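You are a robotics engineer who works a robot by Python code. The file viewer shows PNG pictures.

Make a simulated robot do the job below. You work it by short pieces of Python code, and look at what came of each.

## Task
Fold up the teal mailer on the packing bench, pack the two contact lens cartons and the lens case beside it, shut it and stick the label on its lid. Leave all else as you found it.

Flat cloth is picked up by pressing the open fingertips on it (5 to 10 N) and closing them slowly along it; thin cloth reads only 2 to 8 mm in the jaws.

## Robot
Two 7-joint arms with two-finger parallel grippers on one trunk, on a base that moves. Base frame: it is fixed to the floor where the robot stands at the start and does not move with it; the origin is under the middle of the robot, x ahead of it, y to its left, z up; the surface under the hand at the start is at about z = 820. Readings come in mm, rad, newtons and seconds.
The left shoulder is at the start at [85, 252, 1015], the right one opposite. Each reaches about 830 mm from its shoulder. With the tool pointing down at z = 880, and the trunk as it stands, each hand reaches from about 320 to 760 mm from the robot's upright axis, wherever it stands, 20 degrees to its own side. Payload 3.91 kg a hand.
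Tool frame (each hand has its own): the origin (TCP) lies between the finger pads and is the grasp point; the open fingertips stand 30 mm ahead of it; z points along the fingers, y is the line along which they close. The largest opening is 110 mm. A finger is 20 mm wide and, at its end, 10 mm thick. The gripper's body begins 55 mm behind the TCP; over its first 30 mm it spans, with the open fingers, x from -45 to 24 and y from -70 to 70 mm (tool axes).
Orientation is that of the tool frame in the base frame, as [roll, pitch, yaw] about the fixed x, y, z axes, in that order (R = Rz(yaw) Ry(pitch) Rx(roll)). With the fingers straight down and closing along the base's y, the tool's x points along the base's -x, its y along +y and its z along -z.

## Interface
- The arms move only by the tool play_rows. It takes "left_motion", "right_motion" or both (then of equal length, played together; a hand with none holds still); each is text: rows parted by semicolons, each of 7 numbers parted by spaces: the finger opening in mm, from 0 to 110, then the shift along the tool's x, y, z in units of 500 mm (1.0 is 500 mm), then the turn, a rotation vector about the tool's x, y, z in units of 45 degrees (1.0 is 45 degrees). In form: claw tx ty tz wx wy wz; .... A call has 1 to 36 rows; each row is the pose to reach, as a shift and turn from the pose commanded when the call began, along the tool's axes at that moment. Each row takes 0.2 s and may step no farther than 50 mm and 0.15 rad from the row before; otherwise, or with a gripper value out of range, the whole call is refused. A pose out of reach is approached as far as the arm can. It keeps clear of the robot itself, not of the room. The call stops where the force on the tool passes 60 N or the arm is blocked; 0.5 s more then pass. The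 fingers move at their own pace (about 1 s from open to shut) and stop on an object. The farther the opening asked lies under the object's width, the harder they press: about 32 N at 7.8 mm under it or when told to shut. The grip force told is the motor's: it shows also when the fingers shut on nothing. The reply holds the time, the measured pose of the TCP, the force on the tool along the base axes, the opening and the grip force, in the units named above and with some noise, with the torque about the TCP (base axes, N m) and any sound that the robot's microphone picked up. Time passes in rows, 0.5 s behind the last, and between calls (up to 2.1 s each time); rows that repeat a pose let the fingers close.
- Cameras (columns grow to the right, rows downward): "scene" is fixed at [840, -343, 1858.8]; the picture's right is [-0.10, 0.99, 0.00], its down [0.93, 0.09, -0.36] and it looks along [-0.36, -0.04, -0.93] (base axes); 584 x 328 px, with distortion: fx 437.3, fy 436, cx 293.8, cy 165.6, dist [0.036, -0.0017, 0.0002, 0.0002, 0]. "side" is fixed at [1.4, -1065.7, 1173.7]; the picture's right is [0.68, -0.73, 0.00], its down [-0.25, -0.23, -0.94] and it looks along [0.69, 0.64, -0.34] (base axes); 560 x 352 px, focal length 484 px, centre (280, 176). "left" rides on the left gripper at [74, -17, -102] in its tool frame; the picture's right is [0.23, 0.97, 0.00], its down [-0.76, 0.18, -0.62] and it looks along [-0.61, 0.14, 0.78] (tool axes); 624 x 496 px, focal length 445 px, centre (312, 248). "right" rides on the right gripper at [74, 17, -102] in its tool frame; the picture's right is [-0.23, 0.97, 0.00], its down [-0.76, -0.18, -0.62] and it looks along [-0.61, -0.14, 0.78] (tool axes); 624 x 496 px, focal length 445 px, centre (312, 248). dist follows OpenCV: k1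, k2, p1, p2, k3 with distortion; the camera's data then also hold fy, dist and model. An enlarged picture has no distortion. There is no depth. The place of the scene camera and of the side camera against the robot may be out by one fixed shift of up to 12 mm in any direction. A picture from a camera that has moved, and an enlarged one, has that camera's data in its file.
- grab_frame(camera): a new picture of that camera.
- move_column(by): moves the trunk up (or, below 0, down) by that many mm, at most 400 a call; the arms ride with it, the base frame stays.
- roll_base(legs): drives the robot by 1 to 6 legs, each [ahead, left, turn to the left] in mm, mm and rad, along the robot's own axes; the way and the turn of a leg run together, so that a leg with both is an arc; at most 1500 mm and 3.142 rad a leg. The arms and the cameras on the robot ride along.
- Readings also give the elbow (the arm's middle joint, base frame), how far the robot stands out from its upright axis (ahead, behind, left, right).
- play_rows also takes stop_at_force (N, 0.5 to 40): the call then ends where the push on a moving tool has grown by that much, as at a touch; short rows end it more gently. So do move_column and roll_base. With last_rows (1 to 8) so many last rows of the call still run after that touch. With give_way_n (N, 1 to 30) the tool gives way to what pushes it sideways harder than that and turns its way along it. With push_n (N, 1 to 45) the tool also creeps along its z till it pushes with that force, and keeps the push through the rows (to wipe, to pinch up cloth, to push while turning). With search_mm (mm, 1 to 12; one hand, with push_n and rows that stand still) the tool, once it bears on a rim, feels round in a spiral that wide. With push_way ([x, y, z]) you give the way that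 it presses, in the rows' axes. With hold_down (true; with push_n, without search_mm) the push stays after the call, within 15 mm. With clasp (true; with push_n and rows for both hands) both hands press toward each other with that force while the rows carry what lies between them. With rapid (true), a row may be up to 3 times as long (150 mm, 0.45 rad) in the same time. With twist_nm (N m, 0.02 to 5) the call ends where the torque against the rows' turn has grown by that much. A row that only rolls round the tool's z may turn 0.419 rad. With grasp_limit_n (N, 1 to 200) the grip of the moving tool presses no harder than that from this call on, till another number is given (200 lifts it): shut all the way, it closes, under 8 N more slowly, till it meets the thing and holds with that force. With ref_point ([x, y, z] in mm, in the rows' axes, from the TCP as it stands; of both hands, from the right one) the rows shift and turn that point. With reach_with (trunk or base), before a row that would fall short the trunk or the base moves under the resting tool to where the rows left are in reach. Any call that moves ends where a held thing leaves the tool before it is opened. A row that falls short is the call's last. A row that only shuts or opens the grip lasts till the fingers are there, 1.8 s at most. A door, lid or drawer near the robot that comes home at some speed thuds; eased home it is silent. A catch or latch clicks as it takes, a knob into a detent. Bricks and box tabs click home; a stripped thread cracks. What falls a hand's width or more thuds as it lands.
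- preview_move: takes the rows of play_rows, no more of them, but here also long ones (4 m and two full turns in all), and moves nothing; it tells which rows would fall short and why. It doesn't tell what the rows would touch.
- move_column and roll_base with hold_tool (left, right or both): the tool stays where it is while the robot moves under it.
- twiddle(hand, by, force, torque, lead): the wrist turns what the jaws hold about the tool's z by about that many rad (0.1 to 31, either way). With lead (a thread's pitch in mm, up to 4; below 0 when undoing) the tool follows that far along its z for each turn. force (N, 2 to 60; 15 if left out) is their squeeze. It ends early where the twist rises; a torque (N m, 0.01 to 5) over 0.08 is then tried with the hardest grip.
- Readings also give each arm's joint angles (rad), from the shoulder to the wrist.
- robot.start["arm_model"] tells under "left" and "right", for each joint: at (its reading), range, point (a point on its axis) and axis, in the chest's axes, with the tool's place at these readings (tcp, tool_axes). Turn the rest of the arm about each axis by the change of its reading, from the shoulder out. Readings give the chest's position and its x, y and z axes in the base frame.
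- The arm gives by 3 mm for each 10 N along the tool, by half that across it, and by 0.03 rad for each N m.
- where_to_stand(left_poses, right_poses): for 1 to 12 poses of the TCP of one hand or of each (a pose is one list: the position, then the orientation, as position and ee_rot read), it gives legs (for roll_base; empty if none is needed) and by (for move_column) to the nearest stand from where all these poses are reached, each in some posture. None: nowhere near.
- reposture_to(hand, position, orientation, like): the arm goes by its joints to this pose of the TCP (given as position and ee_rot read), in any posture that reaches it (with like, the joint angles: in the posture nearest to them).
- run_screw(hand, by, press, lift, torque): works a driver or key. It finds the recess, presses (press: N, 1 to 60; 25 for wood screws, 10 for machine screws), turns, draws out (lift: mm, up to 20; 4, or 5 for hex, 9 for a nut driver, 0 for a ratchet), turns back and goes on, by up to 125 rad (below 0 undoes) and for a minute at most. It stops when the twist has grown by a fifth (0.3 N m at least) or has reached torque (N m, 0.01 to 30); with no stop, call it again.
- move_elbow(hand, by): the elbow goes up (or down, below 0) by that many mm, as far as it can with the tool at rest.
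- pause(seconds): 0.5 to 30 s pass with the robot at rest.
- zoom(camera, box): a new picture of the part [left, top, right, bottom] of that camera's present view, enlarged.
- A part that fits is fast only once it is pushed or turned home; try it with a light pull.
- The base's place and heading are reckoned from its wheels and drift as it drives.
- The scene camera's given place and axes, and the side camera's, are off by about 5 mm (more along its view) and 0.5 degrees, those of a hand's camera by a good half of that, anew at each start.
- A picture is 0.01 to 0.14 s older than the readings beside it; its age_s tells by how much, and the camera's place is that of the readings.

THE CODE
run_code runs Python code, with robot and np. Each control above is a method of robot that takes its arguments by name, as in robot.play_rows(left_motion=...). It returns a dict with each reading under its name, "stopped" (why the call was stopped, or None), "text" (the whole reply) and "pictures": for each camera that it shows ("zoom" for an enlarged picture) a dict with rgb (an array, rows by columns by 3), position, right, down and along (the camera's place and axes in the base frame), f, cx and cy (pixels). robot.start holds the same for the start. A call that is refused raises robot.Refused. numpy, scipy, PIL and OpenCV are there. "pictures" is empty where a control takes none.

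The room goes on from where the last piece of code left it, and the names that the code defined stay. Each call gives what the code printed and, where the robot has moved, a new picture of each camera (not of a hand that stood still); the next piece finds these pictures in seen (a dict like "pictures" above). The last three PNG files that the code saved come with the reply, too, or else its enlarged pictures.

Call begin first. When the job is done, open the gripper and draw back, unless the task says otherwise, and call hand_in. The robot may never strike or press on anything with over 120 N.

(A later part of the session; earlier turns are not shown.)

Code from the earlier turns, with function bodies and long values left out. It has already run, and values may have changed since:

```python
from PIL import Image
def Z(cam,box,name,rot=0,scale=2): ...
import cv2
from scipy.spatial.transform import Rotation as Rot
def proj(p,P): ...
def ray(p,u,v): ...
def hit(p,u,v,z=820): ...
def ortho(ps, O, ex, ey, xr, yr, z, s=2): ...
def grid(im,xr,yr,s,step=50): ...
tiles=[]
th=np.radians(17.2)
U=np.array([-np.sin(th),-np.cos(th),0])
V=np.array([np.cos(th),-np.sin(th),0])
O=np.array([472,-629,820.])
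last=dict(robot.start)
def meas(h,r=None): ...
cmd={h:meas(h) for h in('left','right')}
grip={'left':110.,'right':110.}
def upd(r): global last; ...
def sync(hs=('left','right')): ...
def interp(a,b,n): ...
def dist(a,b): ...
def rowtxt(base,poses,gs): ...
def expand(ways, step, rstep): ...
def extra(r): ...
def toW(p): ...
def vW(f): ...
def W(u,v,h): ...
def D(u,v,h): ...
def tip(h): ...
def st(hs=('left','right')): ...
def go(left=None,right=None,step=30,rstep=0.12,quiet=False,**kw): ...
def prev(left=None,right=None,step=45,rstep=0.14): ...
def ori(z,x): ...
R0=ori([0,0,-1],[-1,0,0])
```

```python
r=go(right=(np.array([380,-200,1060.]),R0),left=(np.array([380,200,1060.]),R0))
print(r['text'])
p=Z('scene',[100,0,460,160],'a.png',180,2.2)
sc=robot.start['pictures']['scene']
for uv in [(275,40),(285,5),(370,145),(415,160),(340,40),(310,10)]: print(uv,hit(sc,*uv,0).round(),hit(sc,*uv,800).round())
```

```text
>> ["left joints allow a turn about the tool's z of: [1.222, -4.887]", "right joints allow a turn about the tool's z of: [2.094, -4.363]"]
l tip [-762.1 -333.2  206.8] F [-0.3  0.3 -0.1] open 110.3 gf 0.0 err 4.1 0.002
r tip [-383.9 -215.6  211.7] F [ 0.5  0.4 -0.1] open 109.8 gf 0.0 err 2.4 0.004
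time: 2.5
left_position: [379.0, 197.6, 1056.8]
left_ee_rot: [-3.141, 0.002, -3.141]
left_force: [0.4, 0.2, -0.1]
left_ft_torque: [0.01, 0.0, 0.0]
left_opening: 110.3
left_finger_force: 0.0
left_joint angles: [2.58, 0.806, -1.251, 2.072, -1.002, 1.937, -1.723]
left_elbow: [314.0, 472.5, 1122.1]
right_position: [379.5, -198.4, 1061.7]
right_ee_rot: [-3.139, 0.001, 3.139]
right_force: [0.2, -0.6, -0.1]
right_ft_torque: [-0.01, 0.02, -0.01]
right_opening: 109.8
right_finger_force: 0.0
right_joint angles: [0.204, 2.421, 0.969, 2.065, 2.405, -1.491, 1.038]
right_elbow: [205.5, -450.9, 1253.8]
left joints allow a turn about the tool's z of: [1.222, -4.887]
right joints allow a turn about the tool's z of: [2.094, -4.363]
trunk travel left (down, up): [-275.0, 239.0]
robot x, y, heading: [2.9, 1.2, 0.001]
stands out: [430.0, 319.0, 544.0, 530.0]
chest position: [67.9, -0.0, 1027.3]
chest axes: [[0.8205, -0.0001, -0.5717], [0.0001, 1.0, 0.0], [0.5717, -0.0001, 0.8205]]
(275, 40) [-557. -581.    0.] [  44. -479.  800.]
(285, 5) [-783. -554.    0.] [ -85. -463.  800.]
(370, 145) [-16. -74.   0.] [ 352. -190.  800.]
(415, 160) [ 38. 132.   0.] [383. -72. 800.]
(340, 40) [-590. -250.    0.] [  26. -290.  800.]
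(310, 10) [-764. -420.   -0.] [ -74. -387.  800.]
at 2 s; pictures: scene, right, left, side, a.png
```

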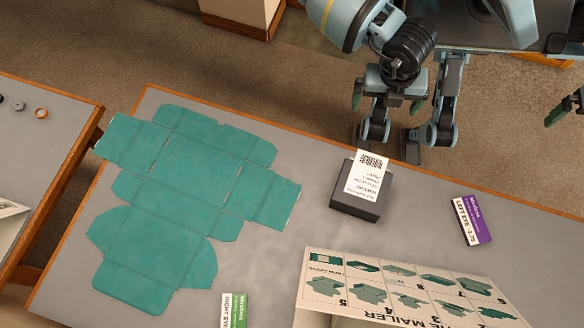

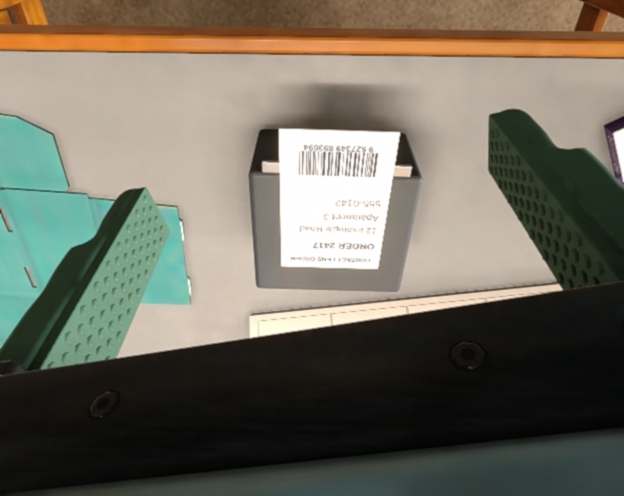

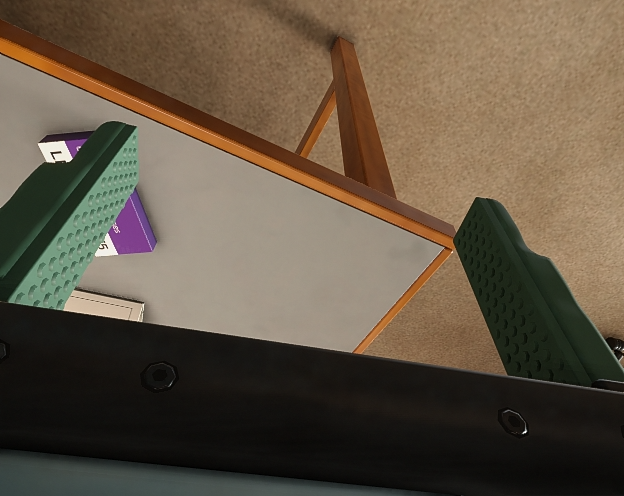

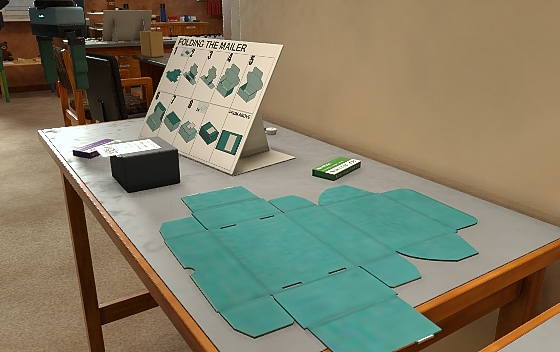

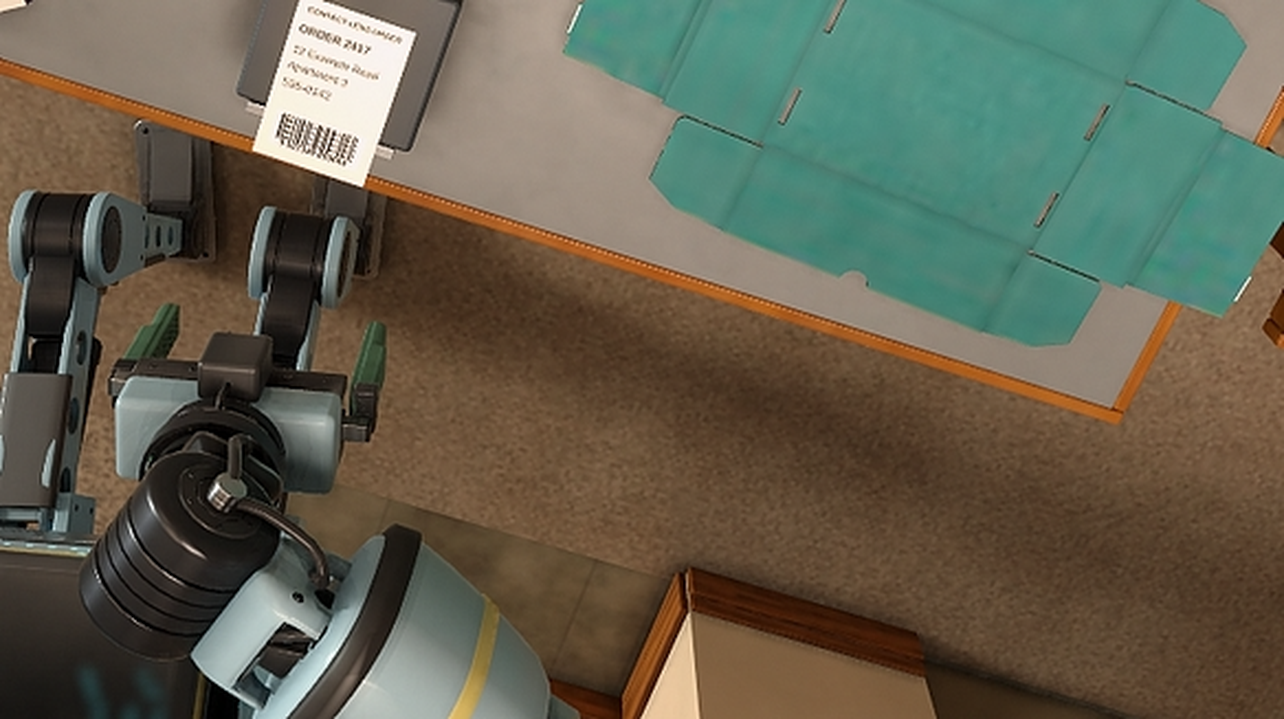

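```python
def drive(legs,**kw):
    r=upd(robot.roll_base(legs=legs,**kw)); sync(); print(r['stopped'],extra(r)); 
    b=r['robot x, y, heading']; print('base',toW([b[0],b[1],820]).round(1),'head',round(np.degrees(b[2]+th),2)); return r
b=last['robot x, y, heading']; cur=toW([b[0],b[1],820]); print(cur)
r=drive([[0,0,-th-b[2]],[100,-(-20-cur[0]),0],[-460-cur[1]-100,0,0]])
print(r['text'])
```

```text
[-463.29977753 -634.47629281    0.        ]
None []
base [ -22.7 -463.     0. ] head 0.53
time: 9.0
left_position: [457.5, -389.0, 1058.7]
left_ee_rot: [3.14, 0.0, 2.849]
left_force: [-0.5, 0.1, -0.5]
left_ft_torque: [-0.01, 0.01, 0.02]
left_opening: 110.3
left_finger_force: 0.0
left_joint angles: [2.58, 0.806, -1.251, 2.07, -1.002, 1.939, -1.723]
left_elbow: [470.6, -107.9, 1122.2]
right_position: [341.2, -770.8, 1061.2]
right_ee_rot: [3.14, -0.001, 2.846]
right_force: [0.0, -0.1, 0.6]
right_ft_torque: [-0.01, -0.02, 0.01]
right_opening: 109.8
right_finger_force: 0.1
right_joint angles: [0.206, 2.417, 0.967, 2.065, 2.407, -1.489, 1.037]
right_elbow: [99.9, -960.8, 1252.0]
trunk travel left (down, up): [-276.0, 239.0]
robot x, y, heading: [36.4, -470.4, -0.291]
stands out: [429.0, 319.0, 544.0, 530.0]
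chest position: [101.6, -490.4, 1027.0]
chest axes: [[0.7857, -0.237, -0.5714], [0.2888, 0.9574, 0.0], [0.547, -0.165, 0.8207]]
at 9 s; pictures: scene, right, left, side
```

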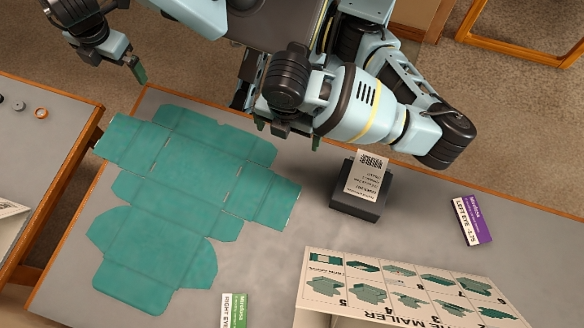

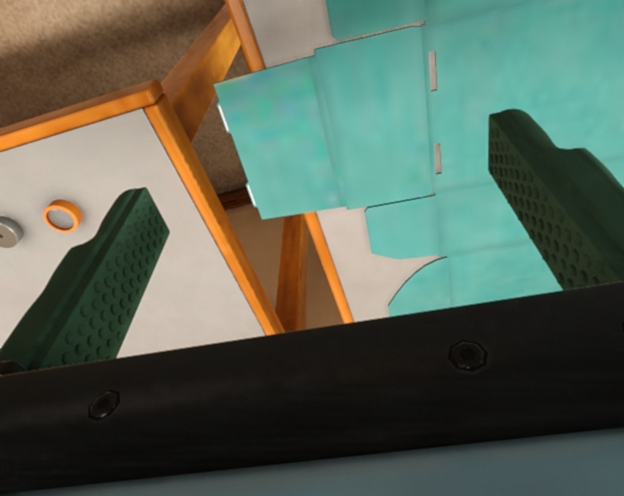

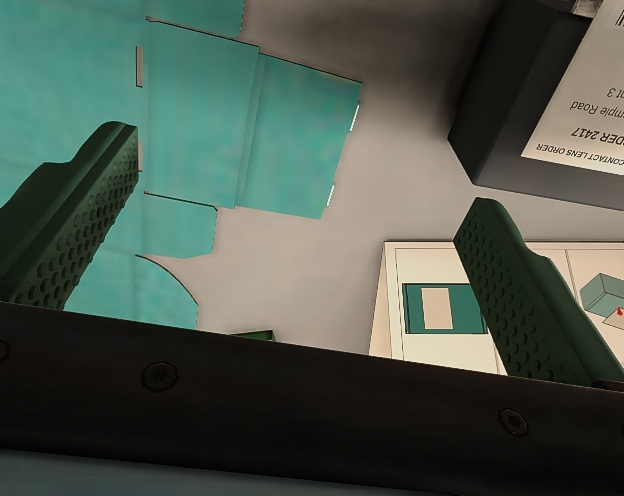

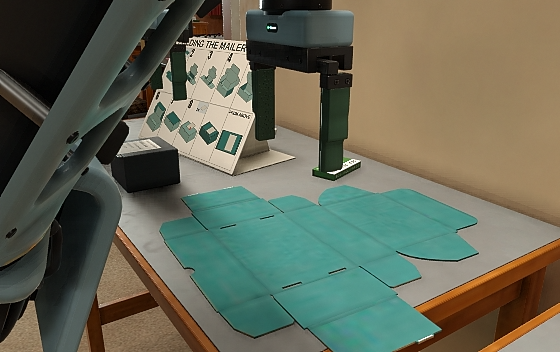

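```python
# outline of flat blank in its own frame (right half)
half=[(0,-143.5),(106,-143.5),(106,-141.5),(148,-139),(171.5,-126),(171.5,-76),(167,-72.5),(106,-72.5),(106,-70),(185.5,-70.5),(185.5,-66.5),(265.5,-64),(265.5,64),(185.5,67),(185.5,71),(106,71),(106,73),(167,73),(171.5,77),(171.5,128),(146,141),(106,144),(106,146),(98,146),(110,150),(140,173),(164,206),(164,251),(98,275),(98,282),(93,282),(93,330),(86,344),(72,350),(0,350)]
outline=np.array(half+[(-x,y) for x,y in half[::-1]])
slots=[np.array([(s*100.5,t*21.5),(s*105,t*21.5),(s*105,t*51),(s*100.5,t*51),(s*100.5,t*21.5)]) for s in(1,-1) for t in(1,-1)]
def oview(ps,xr,yr,h=2,s=2.4,draw=True,step=50):
    im=ortho(ps,O,U,V,xr,yr,O[2]+h,s)
    if draw:
        for c in [outline]+slots:
            pts=np.stack([(c[:,0]-xr[0])*s,(yr[1]-c[:,1])*s],1)
            cv2.polylines(im,[np.round(pts*8).astype(np.int32)],False,(255,0,255),1,cv2.LINE_AA,3)
    return grid(im,xr,yr,s,step)
def sv(im,n='a.png'): Image.fromarray(im).save(n)
sv(np.hstack([oview([seen['left']],(-290,-30),(-130,200)),oview([seen['right']],(30,290),(-130,200))]))
AM=robot.start['arm_model']
def chest(r=None):
    r=r or last; return np.array(r['chest position']), np.array(r['chest axes']).T
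def fk(h,q,ch=None,full=False):
    m=AM[h]; c,C=ch or chest(); R=np.eye(3); t=np.zeros(3); pts=[]; axs=[]
    for i in range(7):
        a=np.array(m['axis'][i]); a=a/np.linalg.norm(a); p=np.array(m['point'][i])
        pts.append(c+C@(R@p+t)); axs.append(C@R@a)
        Ri=Rot.from_rotvec(a*(q[i]-m['at'][i])).as_matrix()
        t=R@(p-Ri@p)+t; R=R@Ri
    P=c+C@(R@np.array(m['tcp'])+t); Rt=C@R@np.array(m['tool_axes']).T
    return (P,Rt,np.array(pts),np.array(axs)) if full else (P,Rt)
for h in('left','right'):
    P,Rt=fk(h,last[h+'_joint angles']); print(P.round(1),meas(h)[0],dist((P,Rt),meas(h)))
```

```text
[ 457.1 -390.  1057.8] [ 457.5 -389.  1058.7] (np.float64(1.4336081117232513), 0.0019268100393211433)
[ 341.5 -771.  1060.8] [ 341.2 -770.8 1061.2] (np.float64(0.5297169679654609), 0.0012708195077312612)
at 9 s; pictures: a.png
```

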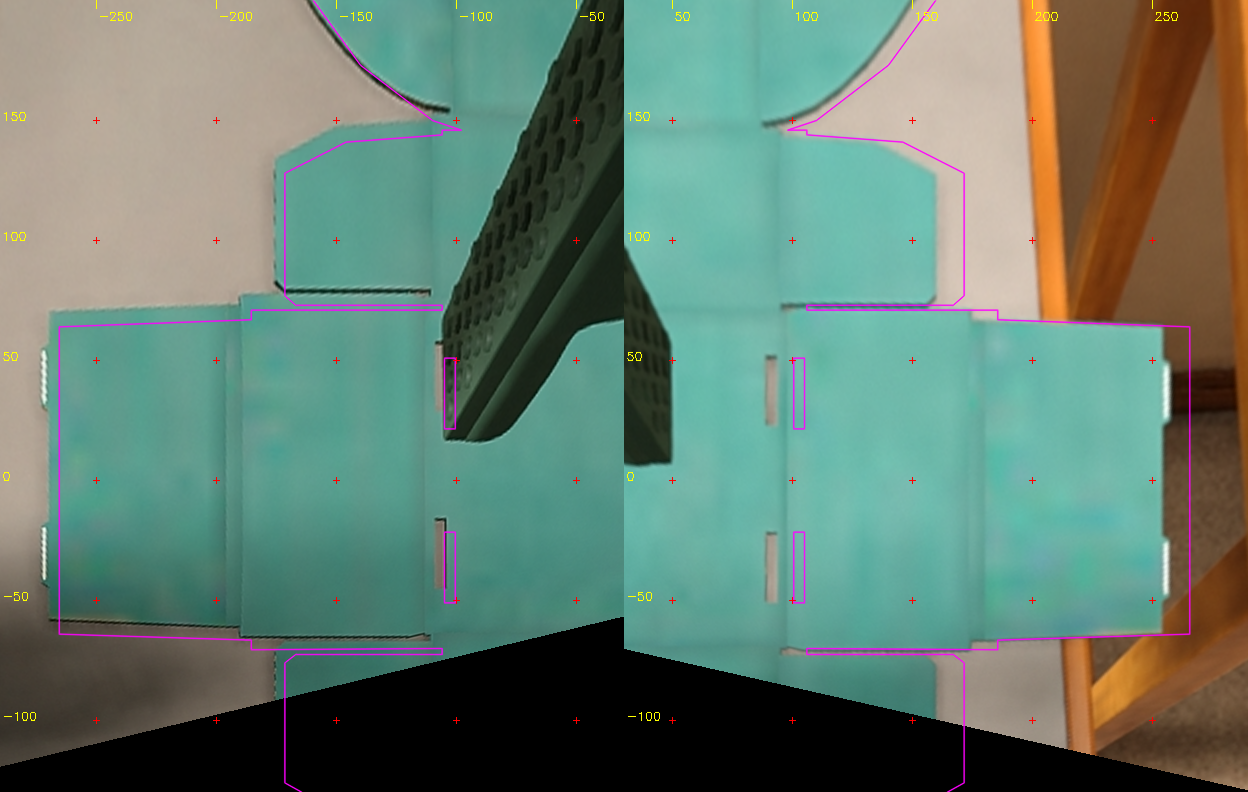

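```python
from scipy.optimize import least_squares
def ik(h,pose,q0=None,ch=None,n=1,margin=0.03):
    m=AM[h]; lo=np.array(m['range'])[:,0]+margin; hi=np.array(m['range'])[:,1]-margin
    q0=np.array(last[h+'_joint angles'] if q0 is None else q0); sols=[]
    rng=np.random.default_rng(0)
    for k in range(n):
        q=np.clip(q0 if k==0 else rng.uniform(lo,hi),lo,hi)
        for it in range(80):
            P,Rt,pts,axs=fk(h,q,ch,True)
            e=np.r_[(pose[0]-P)/300,Rot.from_matrix(pose[1]@Rt.T).as_rotvec()]
            if np.linalg.norm(e)<1e-3: break
            J=np.vstack([np.cross(axs,P-pts).T/300,axs.T]); act=np.ones(7)
            for _ in range(3):
                Ja=J*act; dq=Ja.T@np.linalg.solve(Ja@Ja.T+1e-3*np.eye(6),e)
                bad=((q<=lo+1e-6)&(dq<0))|((q>=hi-1e-6)&(dq>0))
                if not bad.any(): break
                act[bad]=0
            s=np.abs(dq).max(); q=np.clip(q+dq*min(1,0.4/max(s,1e-9)),lo,hi)
        if np.linalg.norm(e)<3e-3: sols.append((q,pts[3]))
    return sols
r=upd(robot.move_column(by=120)); sync(); print(r['text'])
```

```text
time: 11.0
left_position: [458.1, -389.3, 1177.0]
left_ee_rot: [-3.141, -0.004, 2.849]
left_force: [0.0, 0.1, 0.4]
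left_ft_torque: [-0.02, 0.02, -0.03]
left_opening: 110.3
left_finger_force: 0.1
left_joint angles: [2.363, 0.763, -1.166, 1.997, -1.059, 2.011, -1.742]
left_elbow: [465.3, -118.2, 1223.7]
right_position: [342.9, -770.7, 1180.5]
right_ee_rot: [3.14, -0.001, 2.846]
right_force: [0.3, 0.1, 0.3]
right_ft_torque: [0.0, 0.01, 0.03]
right_opening: 109.8
right_finger_force: 0.1
right_joint angles: [0.168, 2.527, 0.792, 1.993, 2.485, -1.412, 0.89]
right_elbow: [77.3, -928.8, 1394.0]
trunk travel left (down, up): [-396.0, 119.0]
robot x, y, heading: [36.7, -470.5, -0.291]
stands out: [432.0, 293.0, 536.0, 504.0]
chest position: [82.3, -482.8, 1138.7]
chest axes: [[0.8506, -0.2566, -0.4589], [0.2888, 0.9574, 0.0], [0.4393, -0.1325, 0.8885]]
at 11 s; pictures: scene, right, left, side
```

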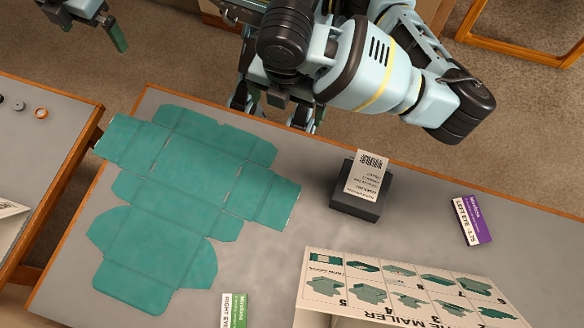

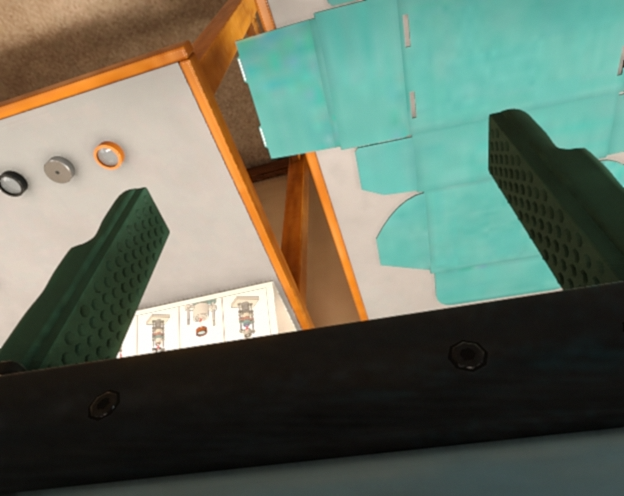

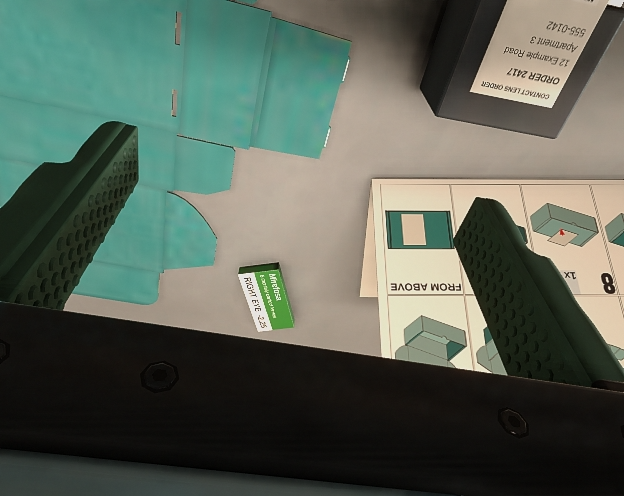

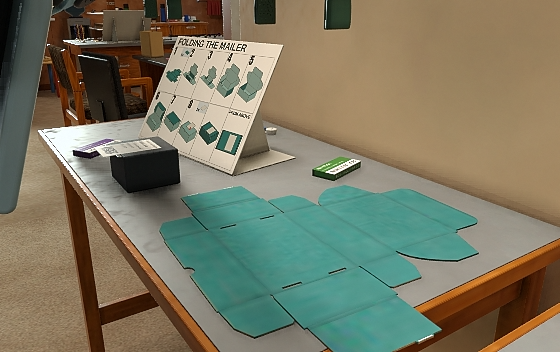

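```python
def RW(z=(0,0,-1),x=(0,-1,0)): return ori(D(*z),D(*x))
def TP(u,v,h,R,g=None):
    # pose with fingertip centre at (u,v,h)
    p=W(u,v,h)-30*R[:,2]
    return (p,R) if g is None else (p,R,g)
def yawR(a,R=None):
    return Rot.from_rotvec([0,0,np.radians(a)]).as_matrix()@(RW() if R is None else R)
def rotU(a,R): return Rot.from_rotvec(U*np.radians(a)).as_matrix()@R
def rotV(a,R): return Rot.from_rotvec(V*np.radians(a)).as_matrix()@R
_extra=extra
def extra(r): return [l for l in _extra(r) if 'joints allow' not in l]
cal={'left':[],'right':[]}
def snap(h):
    r=upd(robot.pause(seconds=0.6)); r2=robot.grab_frame(camera=h); p=r2['pictures'][h]; return p
def qs():
    for h in('left','right'): print(h[0],last[h+'_joint angles'],'elbow',toW(last[h+'_elbow']).round())
r=go(left=TP(-220,-60,170,RW()),right=TP(200,-60,170,RW())); qs()
for h in('left','right'): cal[h].append(snap(h))
print({k:v for k,v in cal['left'][0].items() if k!='rgb'}, meas('left'))
seqR=[TP(60,-100,170,RW()),TP(120,0,150,yawR(60)),TP(30,100,140,yawR(-40)),TP(60,0,70,yawR(20))]
for p in seqR:
    r=go(right=p); cal['right'].append(snap('right'))
qs()
```

```text
l tip [-220.3  -59.3  171.9] F [-0.9  0.1  0. ] open 110.3 gf 0.0 err 2.0 0.006
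r tip [199.3 -60.6 171.9] F [-0.4 -0.2  0.9] open 109.8 gf 0.0 err 2.1 0.005
l [2.269, 0.852, -1.541, 2.164, -1.351, 1.651, -1.829] elbow [-510. -165.  360.]
r [-0.173, 2.382, 0.763, 2.194, 2.058, -1.175, 1.07] elbow [ 439. -222.  499.]
{'position': array([ 405.5, -395.1, 1122.7]), 'right': array([7.340e-02, 9.973e-01, 7.000e-04]), 'down': array([ 0.7756, -0.0575,  0.6287]), 'along': array([ 0.627 , -0.0456, -0.7777]), 'f': 444.9, 'cx': 312.0, 'cy': 248.0, 'age_s': 0.023} (array([ 480.7, -401.2, 1022. ]), array([[-9.55149241e-01,  2.96078357e-01,  5.24734272e-03],
       [ 2.96082637e-01,  9.55162327e-01,  4.08165938e-05],
       [-4.99997917e-03,  1.59263301e-03, -9.99986232e-01]]))
  >> ['right hand out of reach, approached as far as the arm can: row 5 (row 5: joint 2 at its end (1 is at the shoulder); short by 16.0 mm and 0.0 rad)']
OFF TARGET
r tip [ 75.4 -95.1 171.6] F [ 0.7  0.6 -0.4] open 109.8 gf 0.0 err 16.1 0.006
r tip [ 75.4 -95.1 171.6] F [ 0.7  0.6 -0.4] open 109.8 gf 0.0 err 0.0 0.000
r tip [119.6   0.5 149.6] F [-0.6 -0.3 -0.2] open 109.8 gf 0.1 err 0.8 0.006
  >> ['right hand out of reach, approached as far as the arm can: row 4 (row 4: joint 2 at its end (1 is at the shoulder); short by 7.0 mm and 0.052 rad)']
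OFF TARGET
r tip [100.4  22.5 146.6] F [-0.3  0.1 -0.2] open 109.8 gf 0.1 err 104.9 1.338
r tip [100.4  22.5 146.6] F [-0.3  0.1 -0.2] open 109.8 gf 0.1 err 0.0 0.000
  >> ['right hand out of reach, approached as far as the arm can: row 1 (row 1: joint 2 at its end (1 is at the shoulder); short by 27.0 mm and 0.087 rad)']
OFF TARGET
r tip [100.7  21.3 143.6] F [-0.3  0.4 -0.7] open 109.8 gf 0.1 err 86.8 0.272
r tip [100.7  21.3 143.6] F [-0.3  0.4 -0.7] open 109.8 gf 0.1 err 0.0 0.000
l [2.257, 0.852, -1.534, 2.164, -1.356, 1.653, -1.827] elbow [-507. -163.  359.]
r [-1.014, 2.56, 1.637, 1.827, 1.658, -1.653, 0.637] elbow [383. -99. 335.]
at 22 s; pictures: scene, right, left, side
```

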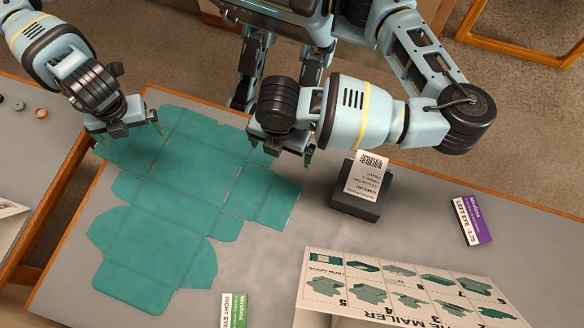

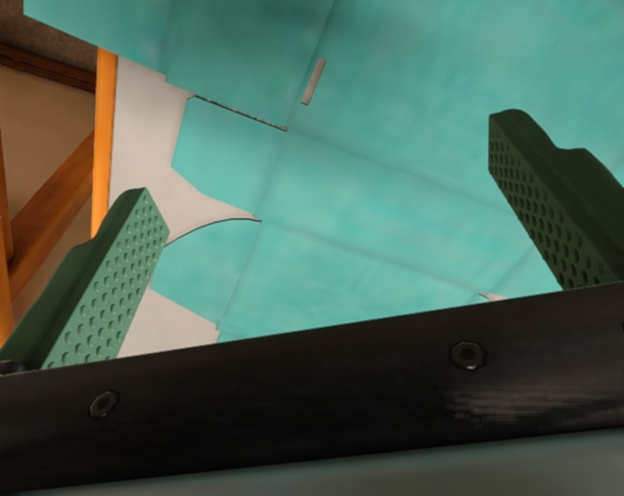

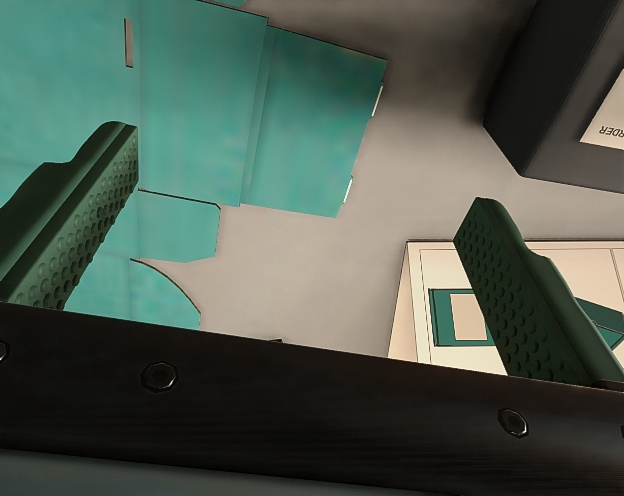

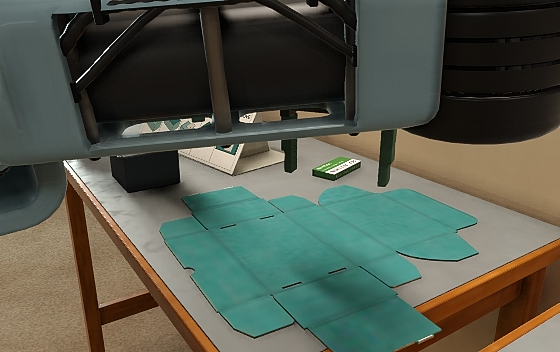

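```python
r=go(right=TP(200,-40,230,RW()))
qs()
for q,e in ik('right',TP(200,-40,230,RW()),n=30): print(q.round(2),toW(e).round())
```

```text
r tip [199.3 -40.1 231.1] F [ 0.4 -0.1  0.1] open 109.8 gf 0.1 err 1.2 0.009
l [2.278, 0.85, -1.539, 2.162, -1.346, 1.653, -1.827] elbow [-507. -163.  359.]
r [-0.679, 2.243, 1.548, 2.047, 1.939, -1.716, 1.175] elbow [ 466. -181.  398.]
[-0.68  2.24  1.55  2.05  1.93 -1.71  1.18] [ 469. -181.  396.]
[ 0.04  2.54  0.61  2.05 -0.81  1.17 -2.3 ] [ 403. -249.  551.]
[ 2.07  0.84 -1.11  2.05 -1.33  1.98 -1.88] [ 458. -152.  322.]
[ 0.04  2.54  0.61  2.05  2.33 -1.17  0.84] [ 403. -249.  551.]
[-0.01  2.48  0.69  2.05  2.27 -1.22  0.89] [ 416. -243.  537.]
[ 2.12  0.86 -1.18  2.05  1.83 -1.93  1.25] [ 461. -156.  334.]
[ 2.51  0.9  -1.65  2.05 -1.19  1.68 -1.97] [ 469. -185.  405.]
[ 2.07  0.84 -1.11  2.05  1.81 -1.98  1.27] [ 458. -152.  322.]
[ 2.09  0.85 -1.15  2.05  1.82 -1.96  1.26] [ 459. -154.  328.]
[-1.01  2.28  1.95  2.05  1.83 -1.93  1.25] [ 461. -157.  334.]
[-0.17  2.36  0.92  2.05  2.14 -1.37  1.01] [ 444. -223.  496.]
at 24 s; pictures: scene, right, side
```

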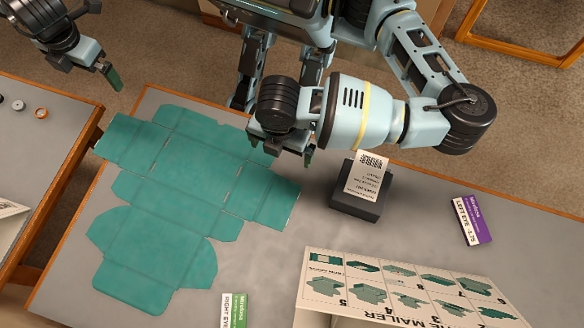

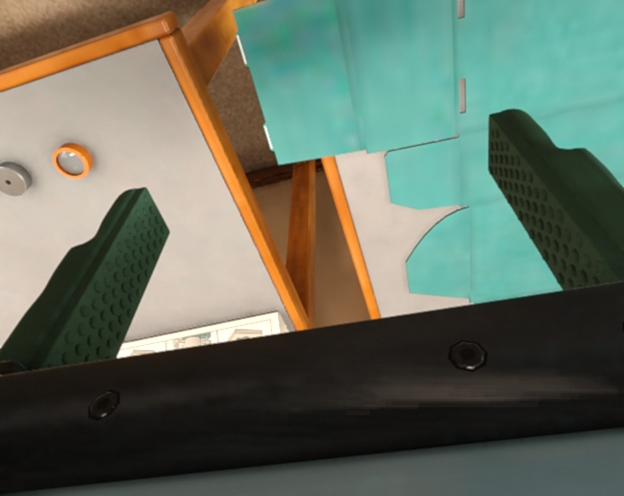

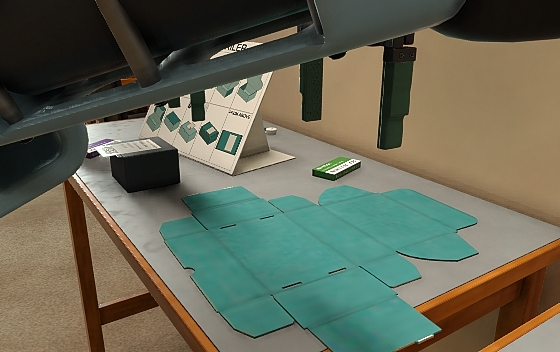

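```python
def repost(h,pose,like=None):
    kw={} if like is None else {'like':[float(x) for x in like]}
    r=upd(robot.reposture_to(hand=h,position=[float(x) for x in pose[0]],orientation=[float(x) for x in Rot.from_matrix(pose[1]).as_euler('xyz')],**kw)); sync([h]); print(r['stopped'],extra(r)); st([h]); qs(); return r
try:
    r=repost('right',TP(200,-40,230,RW()),[2.4,0.88,-1.5,2.05,-1.25,1.75,-1.93]); print(r['text'])
except robot.Refused as e: print('refused',e)
```

```text
None []
r tip [199.7 -39.1 231.4] F [-0.2  0.2 -0.4] open 109.8 gf 0.0 err 0.0 0.000
l [2.274, 0.852, -1.538, 2.164, -1.347, 1.653, -1.827] elbow [-507. -163.  359.]
r [2.325, 0.897, -1.431, 2.051, -1.253, 1.796, -1.932] elbow [ 469. -171.  372.]
time: 31.8
left_position: [481.9, -401.1, 1022.5]
left_ee_rot: [3.14, 0.006, 2.839]
left_force: [-0.6, 0.6, 0.5]
left_ft_torque: [0.0, 0.0, 0.0]
left_opening: 110.3
left_finger_force: 0.0
left_joint angles: [2.274, 0.852, -1.538, 2.164, -1.347, 1.653, -1.827]
left_elbow: [466.5, -96.8, 1179.1]
right_position: [375.6, -808.2, 1081.4]
right_ee_rot: [3.141, 0.001, 2.843]
right_force: [0.2, 0.1, -0.4]
right_ft_torque: [0.01, 0.05, 0.02]
right_opening: 109.8
right_finger_force: 0.0
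right_joint angles: [2.325, 0.897, -1.431, 2.051, -1.253, 1.796, -1.932]
right_elbow: [169.5, -1026.7, 1192.0]
trunk travel left (down, up): [-391.0, 123.0]
robot x, y, heading: [36.7, -470.5, -0.291]
stands out: [469.0, 295.0, 547.0, 561.0]
chest position: [83.4, -484.2, 1135.7]
chest axes: [[0.8476, -0.2557, -0.465], [0.2888, 0.9574, 0.0], [0.4452, -0.1343, 0.8853]]
at 32 s; pictures: scene, side
```

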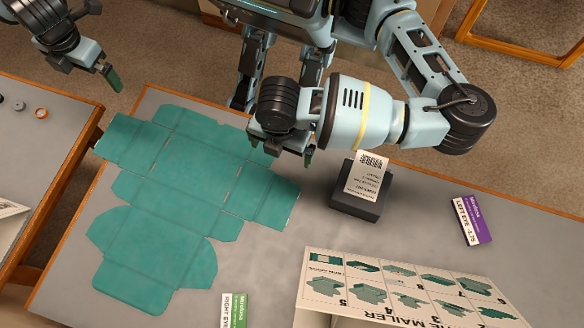

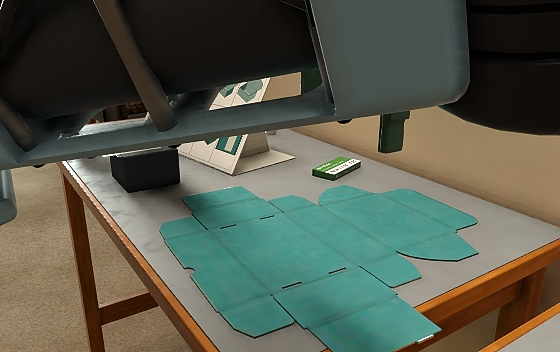

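```python
for p in [TP(40,-110,150,RW()),TP(90,0,130,yawR(50)),TP(30,40,120,yawR(-70)),TP(60,-20,50,yawR(-20)),TP(100,100,120,yawR(-140))]:
    r=go(right=p); 
    if r['stopped']: break
    cal['right'].append(snap('right'))
r=go(right=TP(230,-40,200,RW()))
for p in [TP(-40,-110,150,RW()),TP(-90,0,130,yawR(-50)),TP(-30,40,120,yawR(70)),TP(-60,-20,50,yawR(20)),TP(-100,100,120,yawR(140))]:
    r=go(left=p); 
    if r['stopped']: break
    cal['left'].append(snap('left'))
r=go(left=TP(-230,-40,200,RW()))
qs()
ims=[cv2.resize(p['rgb'],(312,248)) for p in cal['left']+cal['right']]
while len(ims)%4: ims.append(ims[0]*0)
sv(np.vstack([np.hstack(ims[i:i+4]) for i in range(0,len(ims),4)]))
```

```text
r tip [  36.5 -109.6  147.8] F [ 0.3 -0.1 -0.8] open 109.8 gf 0.0 err 4.2 0.002
r tip [ 90.7   0.3 130.7] F [ 0.3  0.2 -1.2] open 109.8 gf 0.1 err 1.1 0.006
r tip [ 30.6  39.7 117.5] F [-0.   1.1  0.7] open 109.8 gf 0.1 err 2.6 0.005
r tip [ 61.4 -21.6  47. ] F [-0.3 -0.1  0.5] open 109.8 gf 0.1 err 3.8 0.005
r tip [101.1  98.6 118.2] F [ 0.1  0.  -0.2] open 109.8 gf 0.1 err 2.5 0.007
r tip [230.1 -40.1 198.6] F [ 0.4 -1.7  0.1] open 109.8 gf 0.0 err 1.4 0.003
l tip [ -39.6 -111.2  151.4] F [ 0.1  1.2 -0.4] open 110.3 gf 0.1 err 2.0 0.006
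l tip [-90.9   1.4 130.1] F [0.9 0.5 0.5] open 110.3 gf 0.0 err 1.7 0.003
l tip [-30.1  42.3 121.6] F [ 1.1  0.9 -0.8] open 110.3 gf 0.0 err 2.7 0.007
l tip [-60.  -18.1  51.4] F [0.3 0.2 0.5] open 110.3 gf 0.0 err 2.3 0.006
l tip [-100.1  101.7  120.8] F [ 0.  -0.4 -0.7] open 110.3 gf 0.0 err 1.8 0.002
l tip [-231.1  -39.9  202. ] F [0.6 0.3 0. ] open 110.3 gf 0.1 err 2.3 0.005
l [2.166, 0.846, -1.431, 2.072, -1.368, 1.737, -1.902] elbow [-509. -167.  363.]
r [2.136, 0.997, -1.403, 2.101, -1.379, 1.765, -2.004] elbow [ 492. -192.  355.]
at 75 s; pictures: scene, right, left, side, a.png
```

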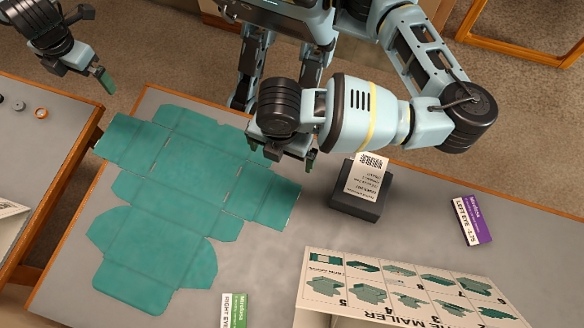

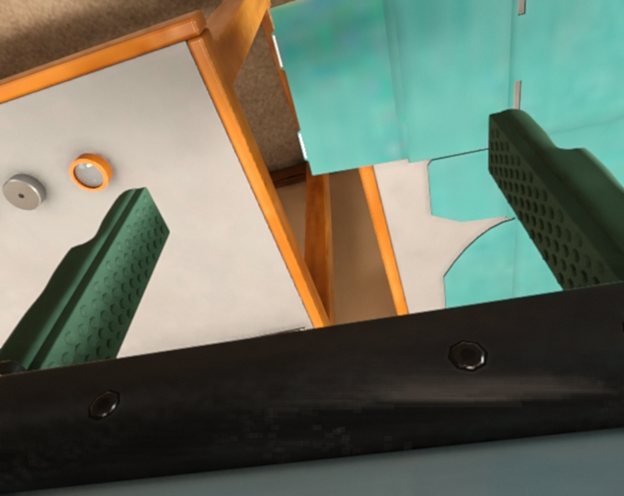

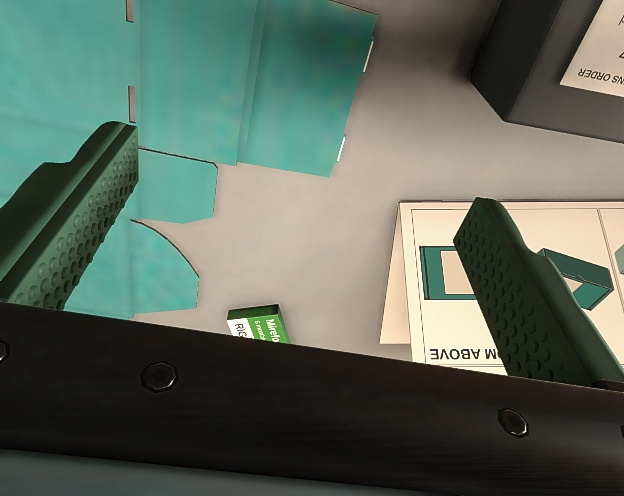

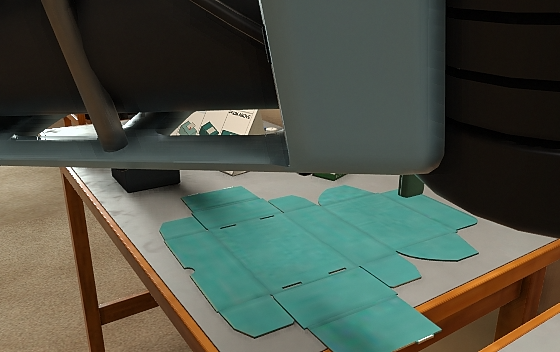

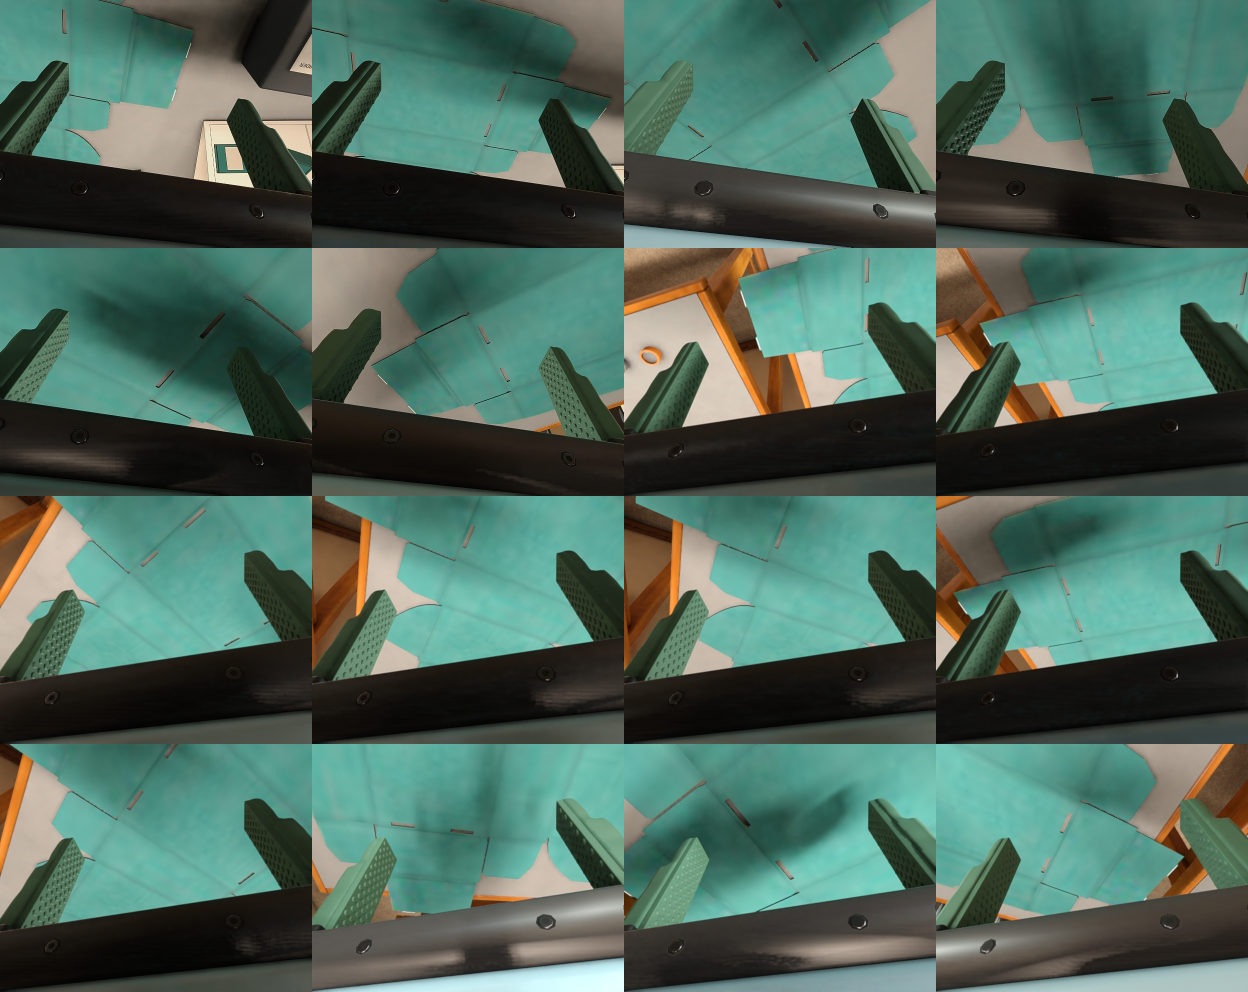

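```python
from scipy import ndimage as ndi
def tealness(rgb):
    f=rgb.astype(float)+2; return ((f[...,1]+f[...,2])/2-f[...,0])/(f.sum(-1)/3+8)
O0,U0,V0=O.copy(),U.copy(),V.copy()
S=3; xr=(-300,300); yr=(-170,370)
T=ortho([robot.start['pictures']['scene']]+tiles,O0,U0,V0,xr,yr,822,S)
tm=tealness(cv2.GaussianBlur(T,(0,0),1))>0.17
l,n=ndi.label(tm); tm=l==l[int(370*S),int(300*S)]
sd=(ndi.distance_transform_edt(~tm)-ndi.distance_transform_edt(tm))/S; sd=ndi.gaussian_filter(sd,1)
def SD(u,v): return ndi.map_coordinates(sd,[(yr0-v)*S,(u-xr0)*S],order=1,mode='nearest')
xr0,yr0=-300,370
fm={'left':[[(0,195),(40,158),(70,155),(100,117),(142,119),(143,190),(72,305),(495,370),(448,240),(475,192),(505,197),(560,255),(624,370),(624,496),(0,496)]],
    'right':[[(0,345),(70,243),(120,185),(150,183),(175,232),(122,352),(555,285),(484,170),(484,108),(520,104),(560,140),(595,145),(624,180),(624,496),(0,496)]]}
def edges(p,h):
    t=tealness(cv2.GaussianBlur(p['rgb'],(0,0),0.8))>0.17
    m=np.zeros(t.shape,np.uint8); cv2.fillPoly(m,[np.array(fm[h][0],np.int32)],1); m=cv2.dilate(m,np.ones((11,11)))>0
    e=t&~ndi.binary_erosion(t,border_value=1)&~m
    v,u=np.nonzero(e); return np.stack([u+0.5,v+0.5],1)
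def corr(p,c):
    q=dict(p); A=np.stack([p['right'],p['down'],p['along']],1); B=A@Rot.from_rotvec(c[3:6]).as_matrix()
    q['position']=p['position']+A@c[:3]; q['right'],q['down'],q['along']=B.T; return q
def hits(p,uv,z):
    d=p['along']+((uv[:,0]-p['cx'])/p['f'])[:,None]*p['right']+((uv[:,1]-p['cy'])/p['f'])[:,None]*p['down']
    t=(z-p['position'][2])/d[:,2]; return p['position']+t[:,None]*d
data=[(h,p,edges(p,h)[::2]) for h in cal for p in cal[h]]
def res(x,per=False):
    out=[]
    for h,p,e in data:
        c=x[5:11] if h=='left' else x[11:17]
        P=hits(corr(p,c*np.array([1,1,1,.002,.002,.002])),e,822+x[3])-O0
        u=P@U0-x[0]; v=P@V0-x[1]; a=x[2]*0.005; s=1+x[4]*0.003
        out.append(SD((u*np.cos(a)+v*np.sin(a))/s,(-u*np.sin(a)+v*np.cos(a))/s))
    if per: return out
    return np.r_[np.concatenate(out),x[5:]*0.7,x[4]*0.5]
x=np.zeros(17); x[0]=-8; x[1]=3
for fs in(4,1.5,0.7):
    x=least_squares(res,x,loss='cauchy',f_scale=fs,diff_step=None,x_scale=1.0).x
    print(x.round(2),[round(float(np.median(np.abs(o))),2) for o in res(x,True)])
xc=x.copy()
```

```text
[-6.76 -0.12 -0.16  1.56 -2.85 -0.73 -3.5   0.06 -1.4   2.33  1.1  -0.3
  0.35  1.41 -0.91 -2.28 -2.13] [0.63, 0.5, 1.08, 0.59, 0.7, 0.39, 0.72, 0.54, 0.75, 0.45, 0.45, 1.03, 1.11, 0.51, 0.39, 0.54]
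[-6.78 -0.14 -0.13  1.38 -2.8  -0.82 -3.45  0.02 -1.21  2.45  1.26 -0.25
  0.2   1.54 -0.99 -2.42 -2.21] [0.63, 0.49, 1.02, 0.57, 0.73, 0.36, 0.71, 0.52, 0.74, 0.45, 0.46, 1.06, 1.11, 0.51, 0.39, 0.53]
[-6.8  -0.2  -0.13  1.18 -2.71 -0.66 -3.08 -0.11 -0.55  2.23  1.4  -0.11
  0.02  1.62 -1.11 -2.78 -2.15] [0.62, 0.5, 0.86, 0.52, 0.86, 0.35, 0.66, 0.5, 0.73, 0.44, 0.49, 1.1, 1.11, 0.51, 0.4, 0.52]
at 75 s; pictures: none, as the robot has not moved
```

```python
CC={'left':xc[5:11]*np.array([1,1,1,.002,.002,.002]),'right':xc[11:17]*np.array([1,1,1,.002,.002,.002])}
O=O0+xc[0]*U0+xc[1]*V0; O[2]=821
sideT=[robot.zoom(camera='side',box=b)['pictures']['zoom'] for b in([145,175,330,290],[145,240,330,350],[300,175,490,290],[270,240,450,350])]
def edges2(p):
    t=tealness(cv2.GaussianBlur(p['rgb'],(0,0),0.8))>0.17
    e=t&~ndi.binary_erosion(t,border_value=1); v,u=np.nonzero(e); return np.stack([u+0.5,v+0.5],1)
for name,ps in(('side',sideT),('scene',tiles)):
    dd=[(p,edges2(p)[::3]) for p in ps]; dd=[d for d in dd if len(d[1])>20]
    def res2(x):
        out=[]
        for p,e in dd:
            P=hits(corr(p,x*np.array([1,1,1,.002,.002,.002])),e,823)-O
            out.append(SD(P@U0/0.994,P@V0/0.994))
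        return np.r_[np.concatenate(out),x*0.5]
    x=np.zeros(6)
    for fs in(5,2,0.7): x=least_squares(res2,x,loss='cauchy',f_scale=fs).x
    print(name,x.round(2),np.median(np.abs(res2(x))))
    CC[name]=x*np.array([1,1,1,.002,.002,.002])
def pic(cam): return corr(robot.grab_frame(camera=cam)['pictures'][cam],CC[cam])
def zpic(cam,box): return corr(robot.zoom(camera=cam,box=[float(b) for b in box])['pictures']['zoom'],CC[cam])
def S_(cam): return corr(seen[cam],CC[cam])
def touch(h,d,maxd,f=3,**kw):
    p,R=cmd[h]; d=np.array(d,float); d/=np.linalg.norm(d)
    r=go(**{h:(p+d*maxd,R)},step=3,stop_at_force=f,**kw); return r
r=go(left=TP(-60,0,25,RW(),0),right=TP(150,-105,60,RW(),0))
r=touch('left',[0,0,-1],35)
print(r['text'])
```

```text
side [ 3.35  6.18 -4.58  0.71 -3.12 -1.39] 0.49884235624214424
scene [ 5.65  2.26  3.46  0.13 -0.2   0.06] 0.787070332639777
l tip [-59.5   1.8  26.2] F [-0.6  0.5  0. ] open 0.0 gf 23.6 err 2.2 0.007
r tip [ 150.3 -106.5   58.5] F [ 0.1 -0.1  1.1] open 0.3 gf 24.3 err 2.0 0.005
  >> ["stopped in row 10 (left hand): the force on the tool changed by as much as was asked; the commanded pose now lies on the row's line, as far along as the tool got"]
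STOPPED stopped in row 10 (left hand): the force on the tool changed by as much as was asked; the commanded pose now lies on the row's line, as far along as the tool got
l tip [-59.5   0.6   2. ] F [-1.5 -0.   0.3] open 0.0 gf 23.6 err 0.0 0.000
time: 79.7
left_position: [491.9, -565.9, 853.0]
left_ee_rot: [3.138, 0.002, 2.836]
left_force: [0.4, 1.4, 0.3]
left_ft_torque: [-0.02, -0.04, 0.05]
left_opening: 0.0
left_finger_force: 23.6
left_joint angles: [1.855, 0.333, -1.667, 1.709, -1.756, 1.449, -1.758]
left_elbow: [499.5, -262.8, 1090.1]
right_position: [327.9, -734.8, 909.6]
right_ee_rot: [-3.139, -0.006, 2.839]
right_force: [0.3, 0.6, -0.1]
right_ft_torque: [-0.01, -0.03, 0.03]
right_opening: 0.3
right_finger_force: 25.3
right_joint angles: [1.88, 0.819, -1.578, 2.33, -1.716, 1.56, -1.62]
right_elbow: [197.1, -1011.8, 1107.2]
left joints allow a turn about the tool's z of: [1.222, -5.061]
trunk travel left (down, up): [-408.0, 107.0]
robot x, y, heading: [36.7, -470.5, -0.291]
stands out: [509.0, 288.0, 393.0, 538.0]
chest position: [78.1, -482.4, 1153.2]
chest axes: [[0.8603, -0.2595, -0.4388], [0.2888, 0.9574, 0.0], [0.4201, -0.1267, 0.8986]]
stopped in row 10 (left hand): the force on the tool changed by as much as was asked; the commanded pose now lies on the row's line, as far along as the tool got
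at 80 s; pictures: scene, right, left, side, 095_zoom.png, 096_zoom.png, 097_zoom.png
```

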